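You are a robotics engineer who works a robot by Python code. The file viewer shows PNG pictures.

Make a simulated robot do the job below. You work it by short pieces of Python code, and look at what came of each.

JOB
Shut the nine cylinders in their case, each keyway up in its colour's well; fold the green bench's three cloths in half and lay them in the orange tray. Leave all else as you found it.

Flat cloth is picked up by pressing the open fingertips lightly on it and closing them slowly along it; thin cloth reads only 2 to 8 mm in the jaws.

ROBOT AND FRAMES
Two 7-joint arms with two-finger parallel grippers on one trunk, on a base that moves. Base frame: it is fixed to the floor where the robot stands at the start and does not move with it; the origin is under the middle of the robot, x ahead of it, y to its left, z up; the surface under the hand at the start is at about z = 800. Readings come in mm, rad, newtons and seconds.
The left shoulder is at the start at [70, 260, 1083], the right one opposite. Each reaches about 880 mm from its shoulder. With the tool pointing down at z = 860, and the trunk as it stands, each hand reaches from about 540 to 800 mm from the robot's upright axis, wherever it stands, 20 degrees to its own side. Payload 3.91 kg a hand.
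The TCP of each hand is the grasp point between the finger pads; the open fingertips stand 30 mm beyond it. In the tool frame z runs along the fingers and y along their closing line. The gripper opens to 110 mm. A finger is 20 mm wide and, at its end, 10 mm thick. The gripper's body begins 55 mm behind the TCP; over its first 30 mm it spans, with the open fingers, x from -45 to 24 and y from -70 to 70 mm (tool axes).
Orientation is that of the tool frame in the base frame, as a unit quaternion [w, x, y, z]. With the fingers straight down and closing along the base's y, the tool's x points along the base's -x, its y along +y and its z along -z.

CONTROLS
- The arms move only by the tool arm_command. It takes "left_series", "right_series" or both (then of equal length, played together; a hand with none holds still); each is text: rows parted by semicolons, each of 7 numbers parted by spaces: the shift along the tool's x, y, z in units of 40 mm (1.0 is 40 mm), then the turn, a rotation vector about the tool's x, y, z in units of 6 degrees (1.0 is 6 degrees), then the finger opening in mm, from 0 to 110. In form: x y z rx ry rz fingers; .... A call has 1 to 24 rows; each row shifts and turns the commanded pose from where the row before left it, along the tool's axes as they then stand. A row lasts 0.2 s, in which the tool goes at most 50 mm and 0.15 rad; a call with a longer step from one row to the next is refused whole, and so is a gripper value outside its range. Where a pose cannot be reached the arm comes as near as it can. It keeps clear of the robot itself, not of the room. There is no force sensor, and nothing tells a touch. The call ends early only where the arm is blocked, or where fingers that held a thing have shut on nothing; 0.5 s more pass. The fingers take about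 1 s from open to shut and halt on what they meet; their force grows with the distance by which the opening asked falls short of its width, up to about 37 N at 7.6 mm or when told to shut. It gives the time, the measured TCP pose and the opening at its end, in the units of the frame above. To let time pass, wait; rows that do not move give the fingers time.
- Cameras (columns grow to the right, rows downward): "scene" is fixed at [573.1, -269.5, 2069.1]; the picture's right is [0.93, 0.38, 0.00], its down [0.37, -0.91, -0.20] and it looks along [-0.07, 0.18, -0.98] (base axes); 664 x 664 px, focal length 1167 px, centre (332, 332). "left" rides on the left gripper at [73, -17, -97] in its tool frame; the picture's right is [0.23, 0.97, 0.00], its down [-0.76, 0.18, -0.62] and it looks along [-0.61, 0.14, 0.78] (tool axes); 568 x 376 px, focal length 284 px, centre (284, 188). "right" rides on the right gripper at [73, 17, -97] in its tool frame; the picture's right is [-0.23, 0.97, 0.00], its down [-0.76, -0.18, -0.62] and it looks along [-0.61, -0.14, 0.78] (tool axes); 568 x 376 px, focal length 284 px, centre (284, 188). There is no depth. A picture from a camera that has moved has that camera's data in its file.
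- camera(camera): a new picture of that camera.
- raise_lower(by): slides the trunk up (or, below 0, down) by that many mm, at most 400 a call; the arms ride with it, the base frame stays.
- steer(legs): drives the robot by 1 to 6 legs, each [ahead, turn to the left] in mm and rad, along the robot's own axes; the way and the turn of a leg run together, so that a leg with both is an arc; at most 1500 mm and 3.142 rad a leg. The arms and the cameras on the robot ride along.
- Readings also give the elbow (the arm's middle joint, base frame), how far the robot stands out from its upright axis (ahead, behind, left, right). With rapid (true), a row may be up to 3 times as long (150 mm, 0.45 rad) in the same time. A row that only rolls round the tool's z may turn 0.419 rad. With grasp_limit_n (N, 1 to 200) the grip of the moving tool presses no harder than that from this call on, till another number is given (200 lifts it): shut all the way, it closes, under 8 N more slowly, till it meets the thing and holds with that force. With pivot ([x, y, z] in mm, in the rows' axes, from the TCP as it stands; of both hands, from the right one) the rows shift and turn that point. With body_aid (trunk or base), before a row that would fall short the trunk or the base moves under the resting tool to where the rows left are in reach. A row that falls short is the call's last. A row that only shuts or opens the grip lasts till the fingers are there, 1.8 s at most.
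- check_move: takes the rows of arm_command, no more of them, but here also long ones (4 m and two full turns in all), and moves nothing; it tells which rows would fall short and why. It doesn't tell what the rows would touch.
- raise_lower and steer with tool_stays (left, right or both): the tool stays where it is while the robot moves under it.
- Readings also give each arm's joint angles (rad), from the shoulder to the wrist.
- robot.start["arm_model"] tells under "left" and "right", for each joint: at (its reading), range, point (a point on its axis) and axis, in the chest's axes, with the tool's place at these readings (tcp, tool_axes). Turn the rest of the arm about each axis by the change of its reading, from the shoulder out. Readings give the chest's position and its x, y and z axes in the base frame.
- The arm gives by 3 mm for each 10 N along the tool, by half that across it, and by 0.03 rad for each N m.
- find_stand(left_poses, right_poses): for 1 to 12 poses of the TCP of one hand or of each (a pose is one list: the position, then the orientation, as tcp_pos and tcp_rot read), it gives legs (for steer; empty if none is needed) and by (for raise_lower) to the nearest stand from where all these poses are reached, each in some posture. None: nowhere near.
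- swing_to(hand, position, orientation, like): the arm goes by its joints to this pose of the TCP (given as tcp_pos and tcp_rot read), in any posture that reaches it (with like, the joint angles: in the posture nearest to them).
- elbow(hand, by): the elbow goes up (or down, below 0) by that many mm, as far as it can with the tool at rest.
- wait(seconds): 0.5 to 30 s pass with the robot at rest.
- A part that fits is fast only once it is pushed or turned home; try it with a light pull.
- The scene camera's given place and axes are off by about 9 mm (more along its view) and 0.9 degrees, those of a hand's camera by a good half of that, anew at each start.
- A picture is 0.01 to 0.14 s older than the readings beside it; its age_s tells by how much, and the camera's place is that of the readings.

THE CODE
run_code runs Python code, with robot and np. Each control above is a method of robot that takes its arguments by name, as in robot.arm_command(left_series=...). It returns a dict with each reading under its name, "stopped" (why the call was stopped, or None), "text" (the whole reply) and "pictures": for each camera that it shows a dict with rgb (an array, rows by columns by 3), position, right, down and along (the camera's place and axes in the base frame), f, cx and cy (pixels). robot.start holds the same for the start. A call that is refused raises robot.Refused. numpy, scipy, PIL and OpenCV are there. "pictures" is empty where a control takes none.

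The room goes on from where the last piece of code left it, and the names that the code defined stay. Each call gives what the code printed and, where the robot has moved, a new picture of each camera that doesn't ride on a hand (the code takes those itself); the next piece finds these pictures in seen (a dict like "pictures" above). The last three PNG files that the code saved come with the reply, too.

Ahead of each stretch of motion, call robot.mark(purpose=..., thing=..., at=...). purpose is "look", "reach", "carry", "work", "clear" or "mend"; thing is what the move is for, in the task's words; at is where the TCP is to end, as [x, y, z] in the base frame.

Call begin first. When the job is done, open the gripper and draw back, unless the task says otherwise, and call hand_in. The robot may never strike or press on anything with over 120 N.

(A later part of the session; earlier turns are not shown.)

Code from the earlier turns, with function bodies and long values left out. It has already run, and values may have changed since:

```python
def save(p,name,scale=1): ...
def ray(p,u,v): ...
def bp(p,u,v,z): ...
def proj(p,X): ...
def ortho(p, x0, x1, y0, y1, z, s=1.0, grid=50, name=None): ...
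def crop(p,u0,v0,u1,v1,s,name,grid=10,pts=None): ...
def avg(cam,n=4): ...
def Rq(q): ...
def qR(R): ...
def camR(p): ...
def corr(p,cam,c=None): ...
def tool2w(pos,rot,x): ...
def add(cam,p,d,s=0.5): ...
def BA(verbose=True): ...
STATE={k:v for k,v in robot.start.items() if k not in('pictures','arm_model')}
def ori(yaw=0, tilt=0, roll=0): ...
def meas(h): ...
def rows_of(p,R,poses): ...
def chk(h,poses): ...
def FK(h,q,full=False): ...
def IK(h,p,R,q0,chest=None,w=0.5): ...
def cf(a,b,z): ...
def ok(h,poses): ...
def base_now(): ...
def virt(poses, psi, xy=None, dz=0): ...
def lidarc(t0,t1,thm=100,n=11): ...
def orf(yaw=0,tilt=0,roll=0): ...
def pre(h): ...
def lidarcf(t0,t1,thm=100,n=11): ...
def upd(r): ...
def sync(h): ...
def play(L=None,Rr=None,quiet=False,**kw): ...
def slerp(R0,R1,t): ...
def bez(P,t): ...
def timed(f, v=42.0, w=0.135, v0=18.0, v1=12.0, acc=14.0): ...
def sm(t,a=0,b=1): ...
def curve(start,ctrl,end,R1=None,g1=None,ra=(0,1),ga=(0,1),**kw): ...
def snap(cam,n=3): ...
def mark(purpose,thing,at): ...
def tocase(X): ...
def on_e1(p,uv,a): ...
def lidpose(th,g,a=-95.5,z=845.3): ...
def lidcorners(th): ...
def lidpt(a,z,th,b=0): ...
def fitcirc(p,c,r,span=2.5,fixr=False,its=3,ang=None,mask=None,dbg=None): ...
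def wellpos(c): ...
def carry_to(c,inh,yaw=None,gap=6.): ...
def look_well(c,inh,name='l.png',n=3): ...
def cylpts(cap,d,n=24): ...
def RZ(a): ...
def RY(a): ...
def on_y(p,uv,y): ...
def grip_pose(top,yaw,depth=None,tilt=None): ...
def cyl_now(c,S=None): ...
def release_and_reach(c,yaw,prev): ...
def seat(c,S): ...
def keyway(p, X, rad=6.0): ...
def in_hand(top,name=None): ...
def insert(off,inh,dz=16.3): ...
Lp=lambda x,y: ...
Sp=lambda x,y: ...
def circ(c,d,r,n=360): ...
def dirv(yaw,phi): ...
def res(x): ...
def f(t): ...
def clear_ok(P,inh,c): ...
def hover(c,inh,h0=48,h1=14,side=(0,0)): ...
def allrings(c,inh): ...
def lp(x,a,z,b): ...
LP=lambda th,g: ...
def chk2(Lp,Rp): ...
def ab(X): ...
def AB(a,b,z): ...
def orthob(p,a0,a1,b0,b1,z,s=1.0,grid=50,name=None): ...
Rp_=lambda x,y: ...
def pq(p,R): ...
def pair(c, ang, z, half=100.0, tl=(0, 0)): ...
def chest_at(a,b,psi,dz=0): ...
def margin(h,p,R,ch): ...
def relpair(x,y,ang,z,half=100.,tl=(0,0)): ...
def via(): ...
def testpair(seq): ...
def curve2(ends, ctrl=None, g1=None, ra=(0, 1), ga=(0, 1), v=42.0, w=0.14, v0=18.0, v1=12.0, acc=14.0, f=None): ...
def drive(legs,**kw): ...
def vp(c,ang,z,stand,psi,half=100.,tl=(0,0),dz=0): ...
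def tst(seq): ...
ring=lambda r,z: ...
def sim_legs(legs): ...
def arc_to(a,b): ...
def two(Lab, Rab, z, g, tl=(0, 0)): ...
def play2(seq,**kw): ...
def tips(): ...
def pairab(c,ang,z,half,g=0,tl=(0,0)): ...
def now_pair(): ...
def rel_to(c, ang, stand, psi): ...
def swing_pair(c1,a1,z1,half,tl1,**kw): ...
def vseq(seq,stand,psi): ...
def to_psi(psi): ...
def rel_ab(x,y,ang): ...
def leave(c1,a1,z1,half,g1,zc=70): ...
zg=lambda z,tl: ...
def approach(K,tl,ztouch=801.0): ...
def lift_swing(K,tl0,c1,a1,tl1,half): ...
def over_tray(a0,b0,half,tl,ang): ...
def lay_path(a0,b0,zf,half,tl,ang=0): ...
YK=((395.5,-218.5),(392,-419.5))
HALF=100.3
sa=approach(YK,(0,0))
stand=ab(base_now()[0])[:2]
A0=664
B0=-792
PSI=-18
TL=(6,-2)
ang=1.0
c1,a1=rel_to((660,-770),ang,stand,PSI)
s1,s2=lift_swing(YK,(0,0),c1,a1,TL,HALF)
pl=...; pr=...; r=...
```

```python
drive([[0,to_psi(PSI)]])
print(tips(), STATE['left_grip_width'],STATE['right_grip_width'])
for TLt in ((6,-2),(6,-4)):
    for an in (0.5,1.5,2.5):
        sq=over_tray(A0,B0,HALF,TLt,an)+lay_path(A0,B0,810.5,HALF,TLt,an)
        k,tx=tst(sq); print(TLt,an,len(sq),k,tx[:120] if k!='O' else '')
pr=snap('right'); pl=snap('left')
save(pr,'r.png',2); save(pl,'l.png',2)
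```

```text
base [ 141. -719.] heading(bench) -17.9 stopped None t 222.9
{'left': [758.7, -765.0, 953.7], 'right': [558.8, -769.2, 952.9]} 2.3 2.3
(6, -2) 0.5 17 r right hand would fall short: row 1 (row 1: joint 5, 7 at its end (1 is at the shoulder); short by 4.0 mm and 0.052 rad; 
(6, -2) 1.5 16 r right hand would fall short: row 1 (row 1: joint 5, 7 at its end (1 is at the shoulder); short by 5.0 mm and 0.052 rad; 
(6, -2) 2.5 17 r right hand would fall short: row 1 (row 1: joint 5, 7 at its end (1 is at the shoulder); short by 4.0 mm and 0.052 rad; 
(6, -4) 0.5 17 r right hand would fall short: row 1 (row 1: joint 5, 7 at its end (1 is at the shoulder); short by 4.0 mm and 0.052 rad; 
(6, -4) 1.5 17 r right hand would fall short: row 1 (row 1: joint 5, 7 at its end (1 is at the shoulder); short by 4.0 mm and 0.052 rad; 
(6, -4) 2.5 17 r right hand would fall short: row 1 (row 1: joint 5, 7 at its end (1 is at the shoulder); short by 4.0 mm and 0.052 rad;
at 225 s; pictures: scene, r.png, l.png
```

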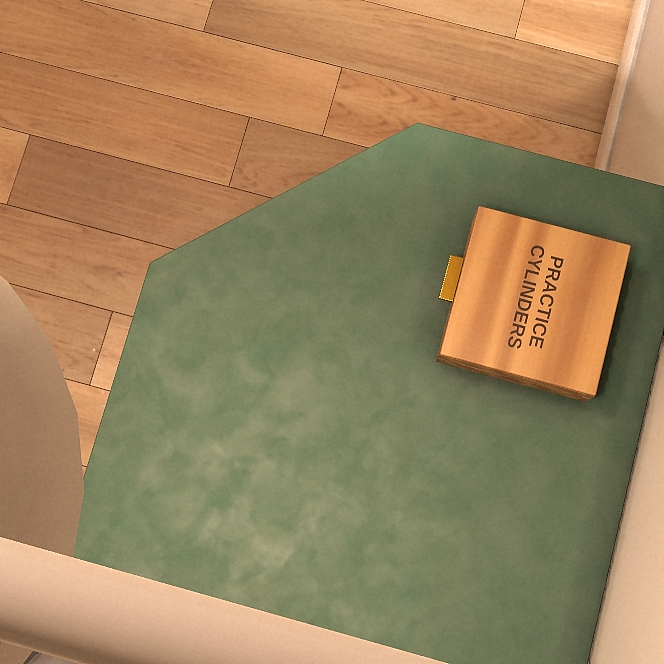

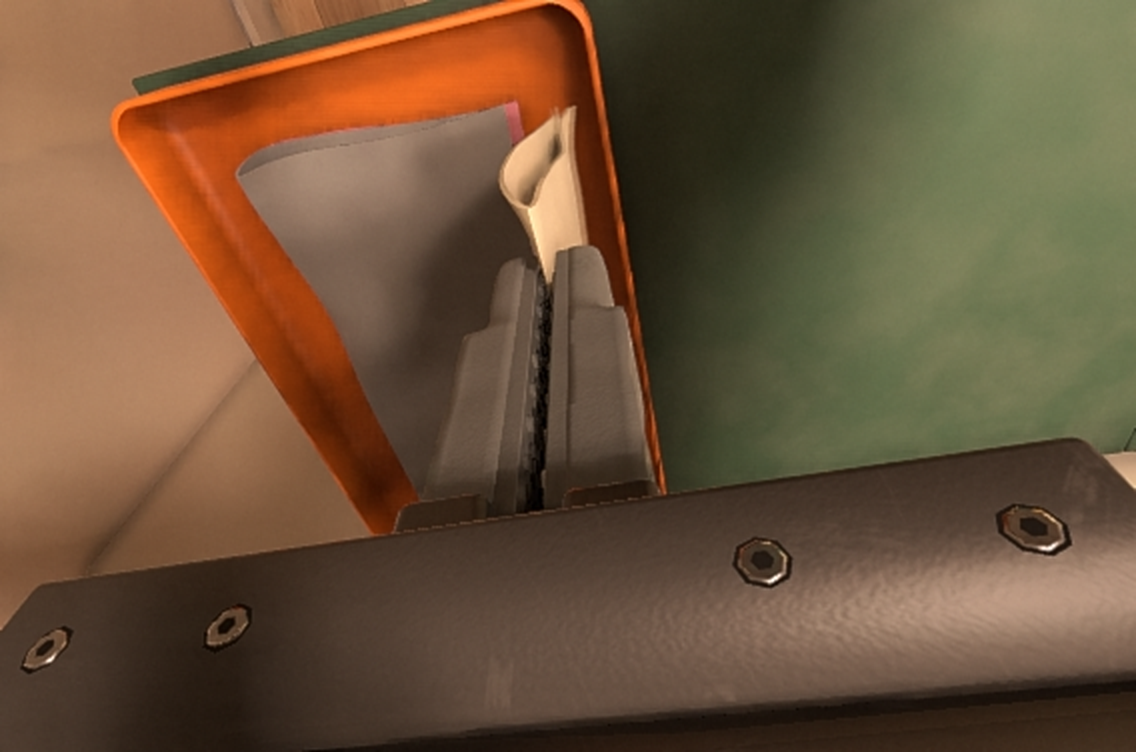

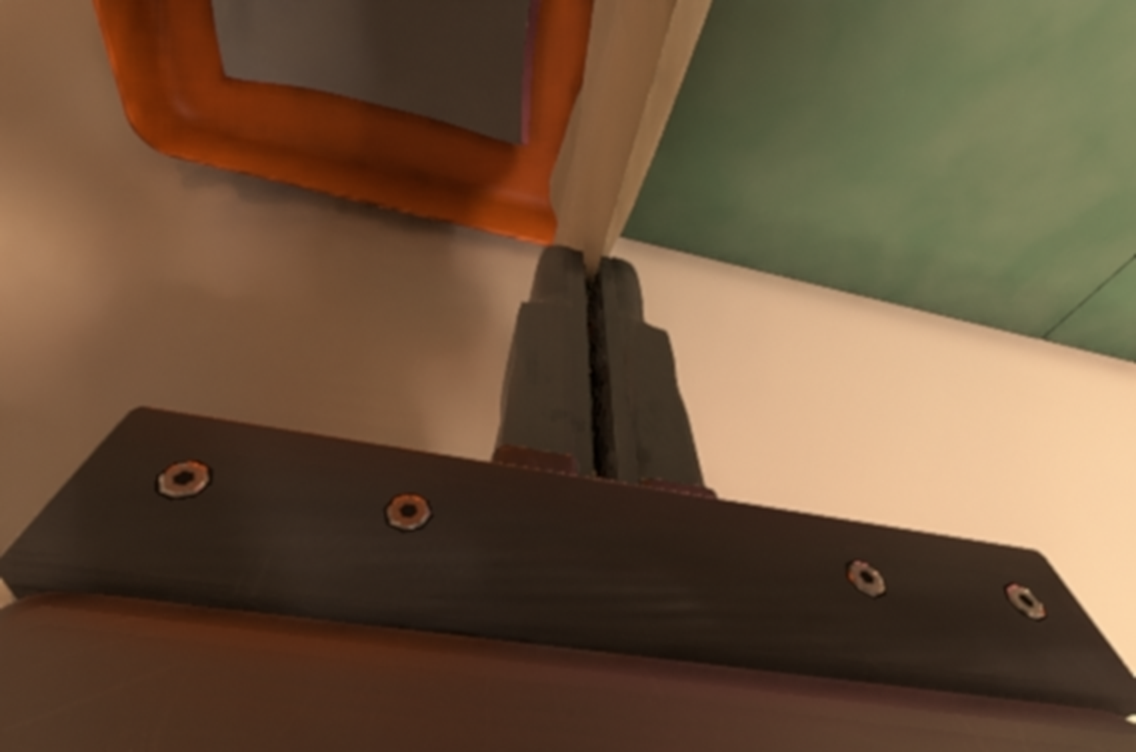

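```python
def over_tray2(a0,b0,half,tl0,tl,ang):
    c0,an0,z0,h0=now_pair()
    def f(t): return pairab(c0+(np.array([a0,b0+3])-c0)*t,an0+(ang-an0)*t,z0+(951-z0)*t,h0+(half-h0)*t,0,tuple(x+(y-x)*t for x,y in zip(tl0,tl)))
    PL,PR=curve2(None,f=f,v=18,w=.1,v0=8,v1=6,acc=5); return list(zip(PL,PR))
for TLt in ((6,-2),(6,-4)):
    for an in (0.5,1.5,2.5):
        sq=over_tray2(A0,B0,HALF,(6,-2),TLt,an)+lay_path(A0,B0,810.5,HALF,TLt,an)
        k,tx=tst(sq); print(TLt,an,len(sq),k,tx[:120] if k!='O' else '')
o=orthob(pr,490,840,-970,-730,810,3,name='o.png')
```

```text
(6, -2) 0.5 17 O 
(6, -2) 1.5 16 O 
(6, -2) 2.5 17 O 
(6, -4) 0.5 17 O 
(6, -4) 1.5 16 O 
(6, -4) 2.5 17 O
at 225 s; pictures: scene, o.png
```

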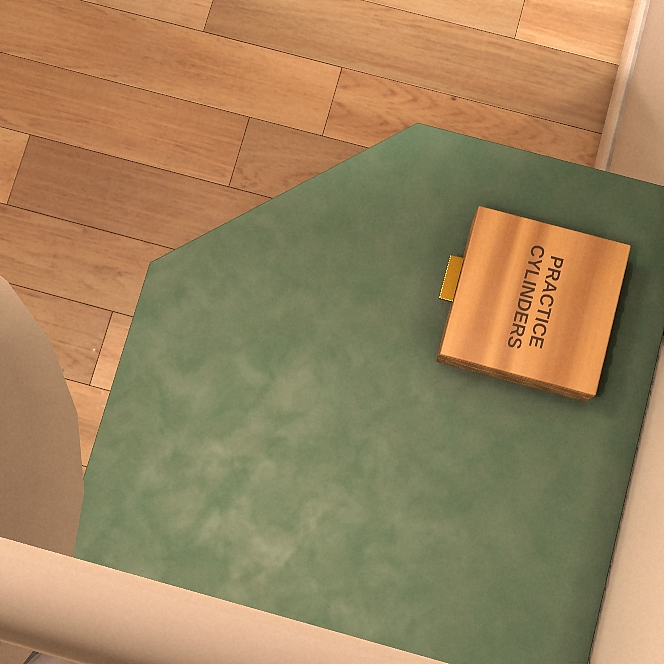

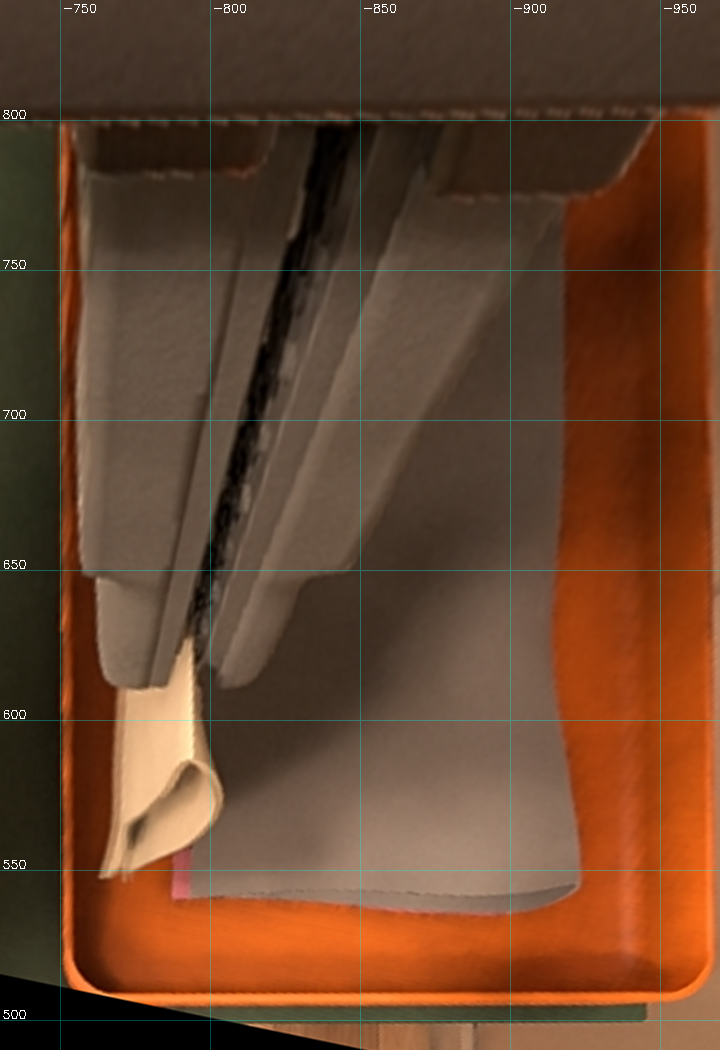

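```python
A0=663;B0=-793;zf=811.5;ang=0.5;TL=(6,-2)
sq=over_tray2(A0,B0,HALF,(6,-2),TL,ang)+lay_path(A0,B0,zf,HALF,TL,ang)
print(tst(sq))
r=play2(sq); print(tips(),r['stopped'])
pr=snap('right'); pl=snap('left')
save(pr,'r.png',2); save(pl,'l.png',2)
o=orthob(pr,490,840,-970,-730,812,3,name='o.png')
```

```text
('O', 'every row is in reach')
left t 229.3 pos [ 861.7 -804.   851.6] err [-0.5  0.1  0.3] rot [-0.05  0.02  0.12] grip 2.3 q [ 1.94 -0.25 -2.48  1.04 -0.81  0.68 -2.96]
right t 229.3 pos [ 667.4 -829.3  851.5] err [-0.  -0.1  0. ] rot [ 0.02 -0.16 -0.13] grip 2.3 q [ 1.86  0.1  -1.86  1.83 -1.26  0.24  2.97]
{'left': [762.8, -901.0, 821.8], 'right': [562.8, -903.0, 821.5]} None
at 229 s; pictures: scene, r.png, l.png, o.png
```

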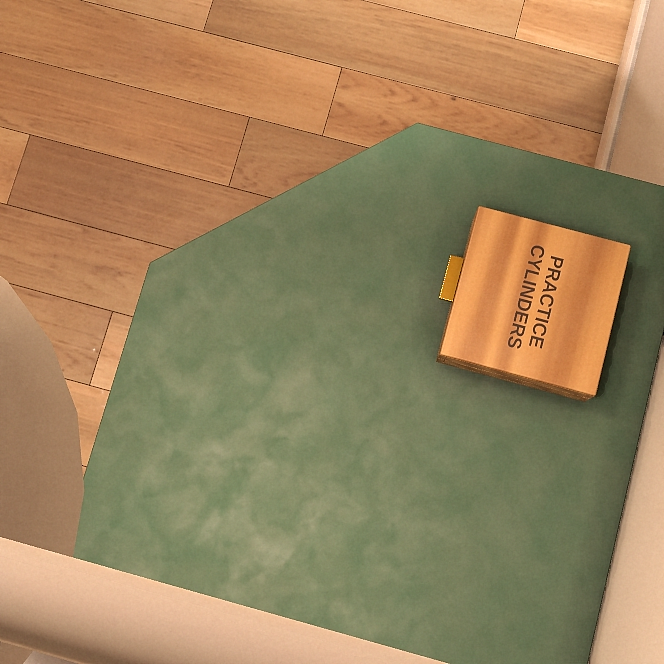

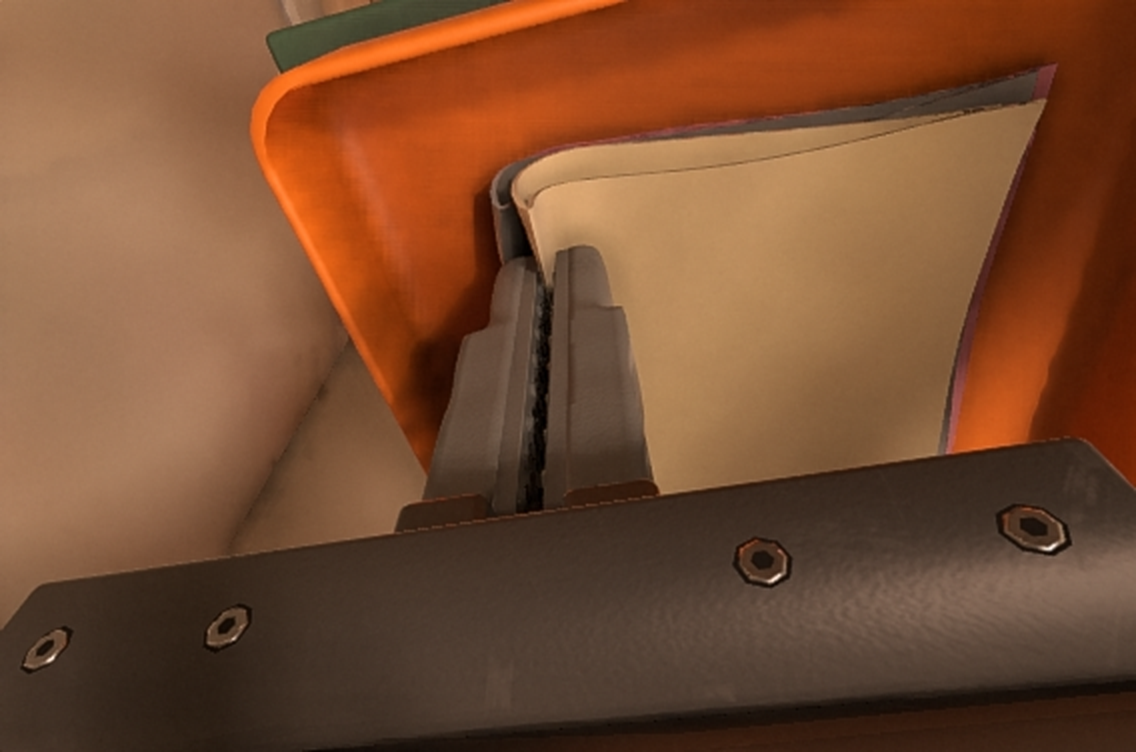

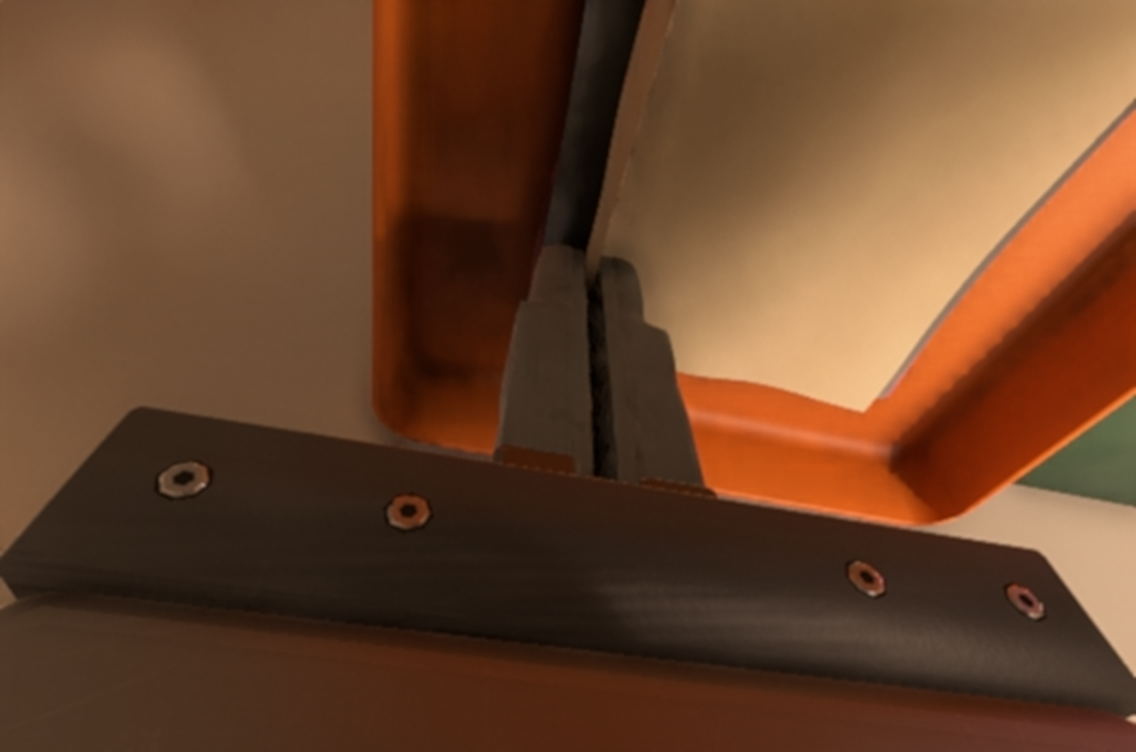

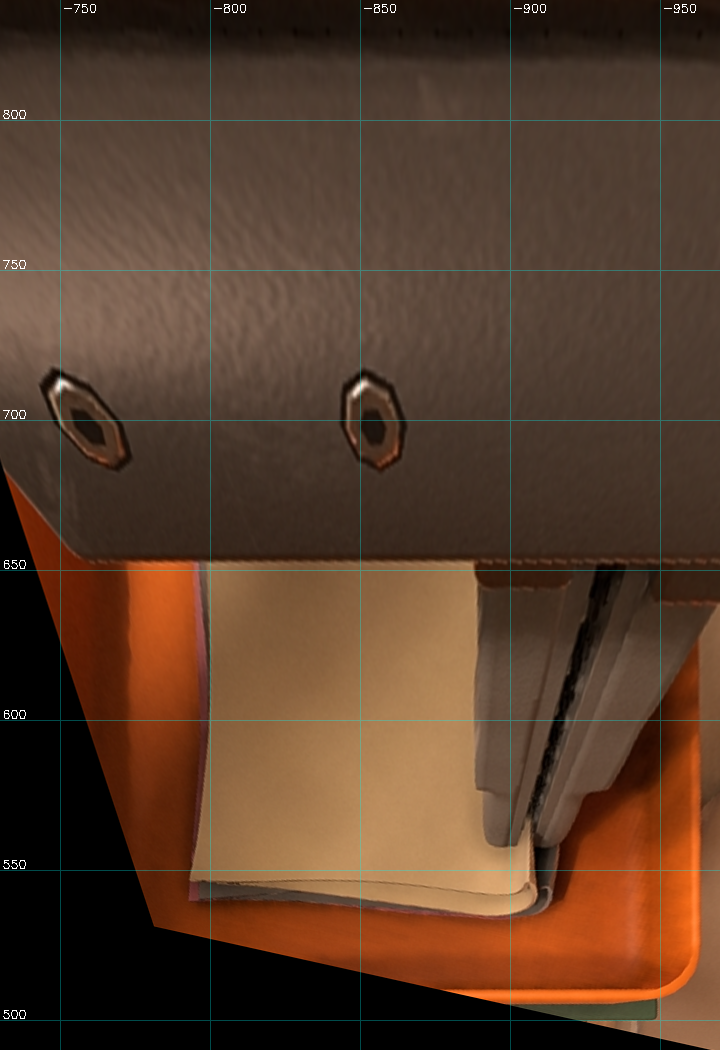

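```python
mark('clear','the yellow cloth',AB(A0+HALF,B0-109,855))
r=play2([pairab((A0,B0-109),ang,zf+10+dz,HALF,g,TL) for g,dz in ((14,0),(27,1),(40,2.5))])
print(tips(),r['stopped'])
pr=snap('right'); pl=snap('left')
save(pr,'r.png',2); save(pl,'l.png',2)
c1,a1=rel_ab(445,60,58); print(c1,a1)
sl=leave(c1,a1,925,100.5,54); print(len(sl),tst(sl))
for s in sl: print(ab(s[0][0]+30*s[0][1][:,2]).round(0),ab(s[1][0]+30*s[1][1][:,2]).round(0),s[0][2])
```

```text
left t 231.2 pos [ 862.3 -804.1  854.4] err [ 0.1 -0.   0.6] rot [-0.05  0.02  0.12] grip 40.3 q [ 1.94 -0.25 -2.48  1.03 -0.81  0.68 -2.96]
right t 231.2 pos [ 668.1 -829.5  854. ] err [ 0.7 -0.3  0. ] rot [ 0.02 -0.16 -0.13] grip 40.3 q [ 1.86  0.1  -1.85  1.83 -1.26  0.25  2.97]
{'left': [763.4, -901.2, 824.6], 'right': [563.4, -903.3, 824.0]} None
[ 583.30672319 -797.1836629 ] 40.26380189251436
10 ('O', 'every row is in reach')
[ 763. -901.  836.] [ 562. -903.  836.] 40
[ 761. -898.  857.] [ 560. -900.  857.] 40
[ 754. -887.  885.] [ 553. -892.  885.] 40
[ 743. -863.  901.] [ 545. -892.  901.] 54
[ 733. -839.  909.] [ 539. -894.  909.] 54
[ 720. -816.  915.] [ 535. -894.  915.] 54
[ 704. -791.  920.] [ 530. -892.  920.] 54
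[ 684. -764.  923.] [ 523. -884.  923.] 54
[ 669. -744.  925.] [ 514. -872.  925.] 54
[ 660. -732.  925.] [ 507. -862.  925.] 54
at 231 s; pictures: scene, r.png, l.png
```

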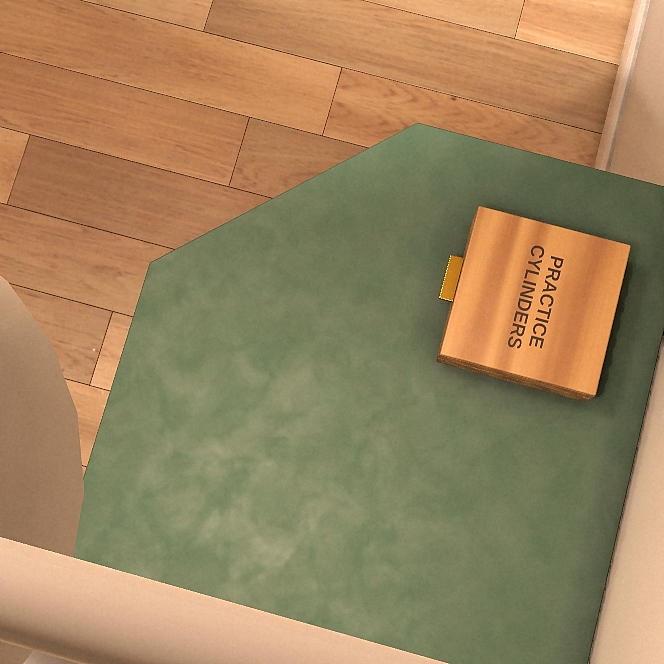

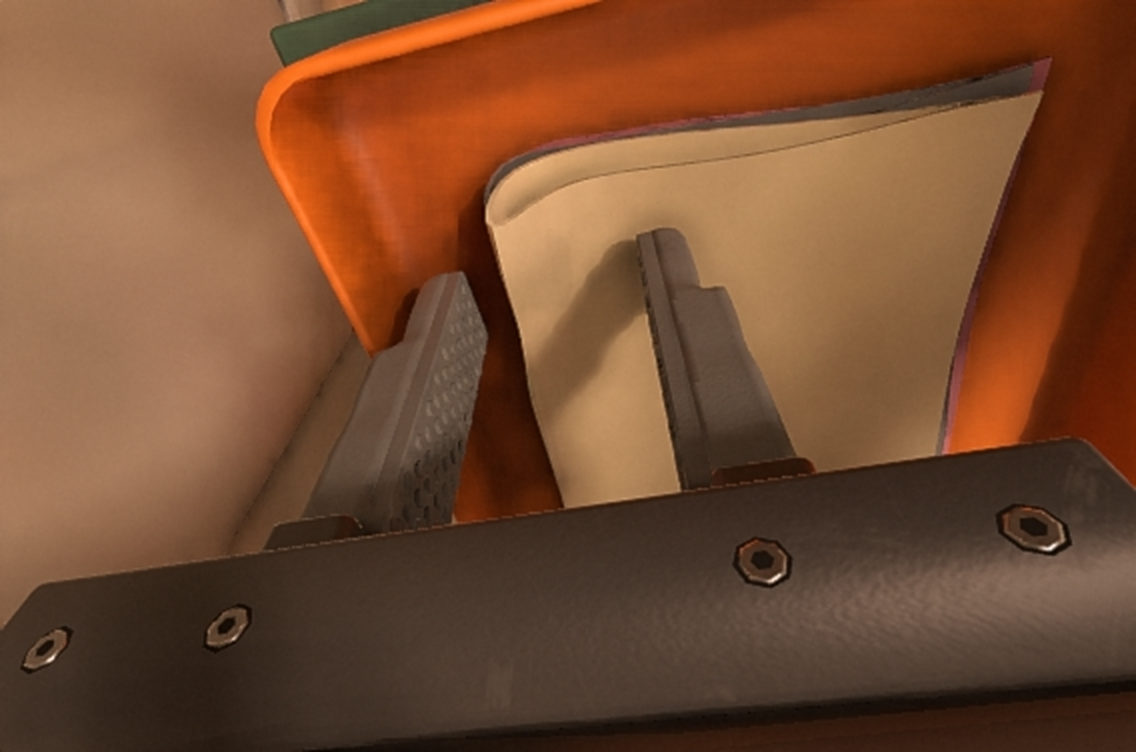

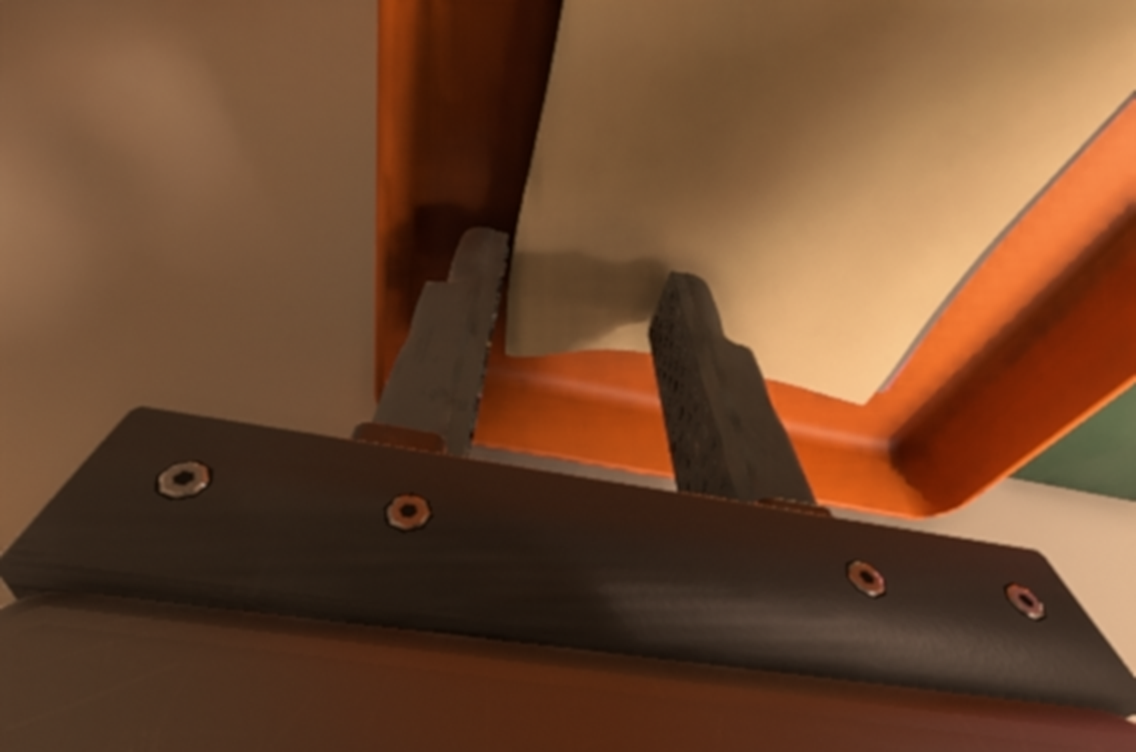

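```python
c1,a1=rel_ab(440,90,52)
sl=leave(c1,a1,965,100.5,90,zc=90); k,tx=tst(sl); print(len(sl),k,tx[:200])
if k!='O':
    c1,a1=rel_ab(445,60,58); sl=leave(c1,a1,945,100.5,80); print(tst(sl))
mark('clear','the yellow cloth',sl[-1][0][0])
r=play2(sl); print(tips(),r['stopped'])
pr=snap('right'); pl=snap('left')
save(pr,'r.png',2); save(pl,'l.png',2)
o=orthob(pr,490,840,-970,-730,815,3,name='o.png')
```

```text
10 O every row is in reach
left t 233.6 pos [ 750.6 -625.4  995.2] err [-0.1  0.   0.2] rot [-0.13 -0.29 -0.15] grip 90.4 q [ 2.35  0.32 -2.21  1.86 -1.03  0.6  -2.34]
right t 233.6 pos [ 599.8 -758.2  995.2] err [ 0.5 -0.6  0.2] rot [-0.07 -0.15 -0.15] grip 89.8 q [ 2.2   0.   -1.67  1.96 -1.22  0.54  2.69]
{'left': [670.8, -710.5, 965.2], 'right': [505.2, -824.4, 965.2]} None
at 234 s; pictures: scene, r.png, l.png, o.png
```

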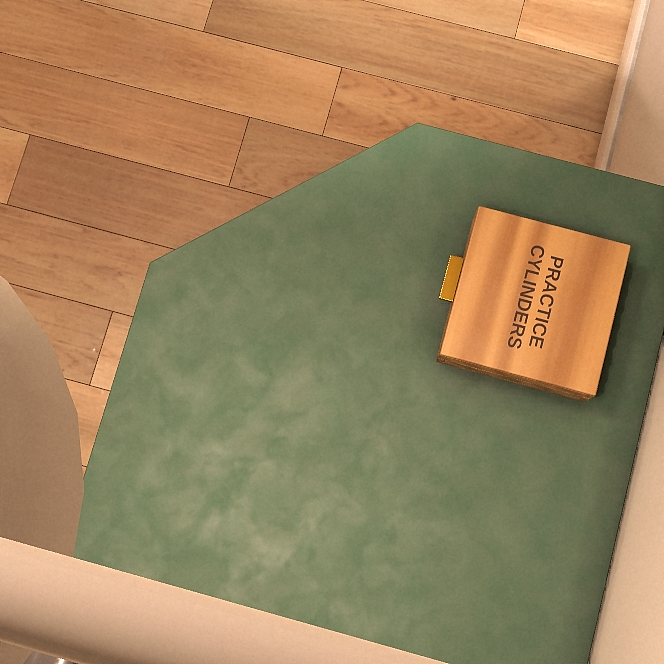

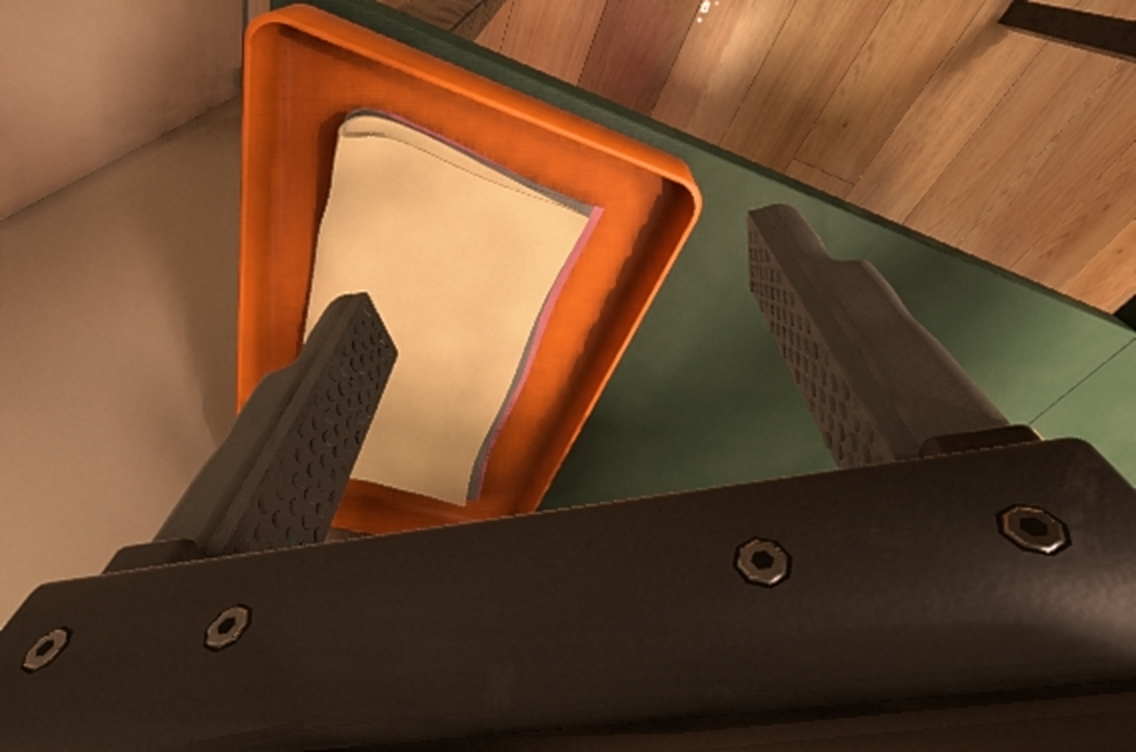

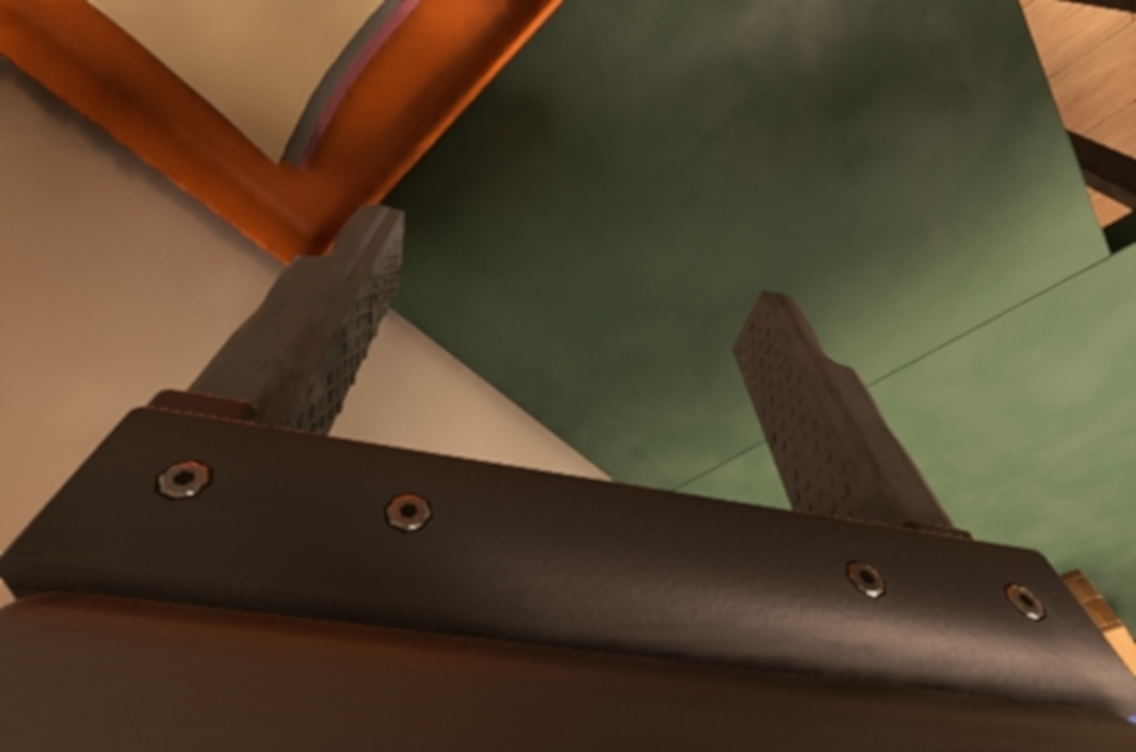

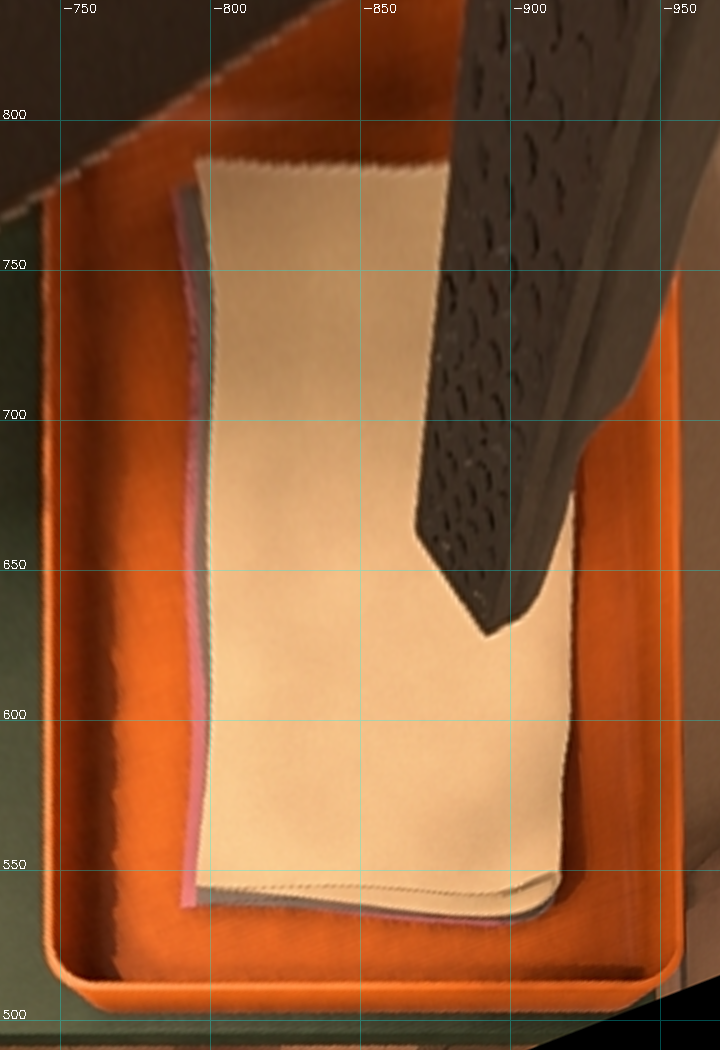

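```python
from PIL import Image
p0=robot.start['pictures']['scene']['rgb']; p1=robot.camera(camera='scene')['pictures']['scene']['rgb']
Image.fromarray(np.hstack([p0,p1]).astype(np.uint8)).save('cmp.png')
```

```text
at 234 s; pictures: cmp.png
```

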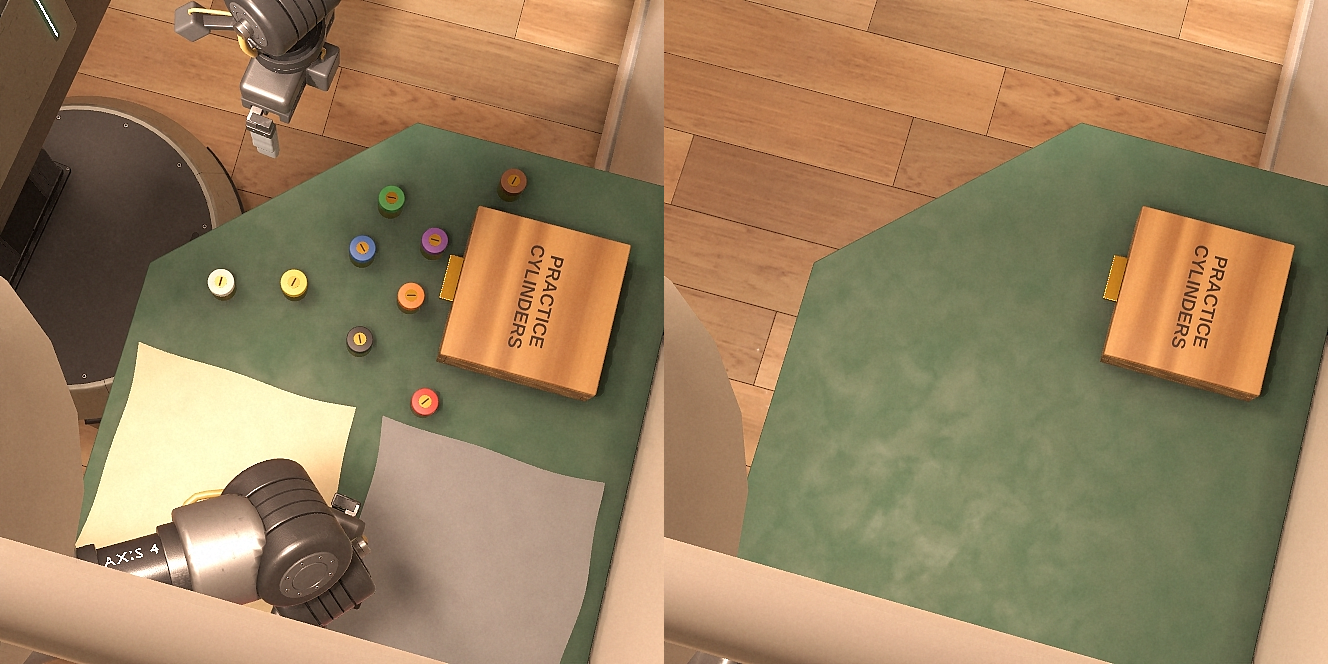

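Request:
hand_in()

```text
Handed in.
```

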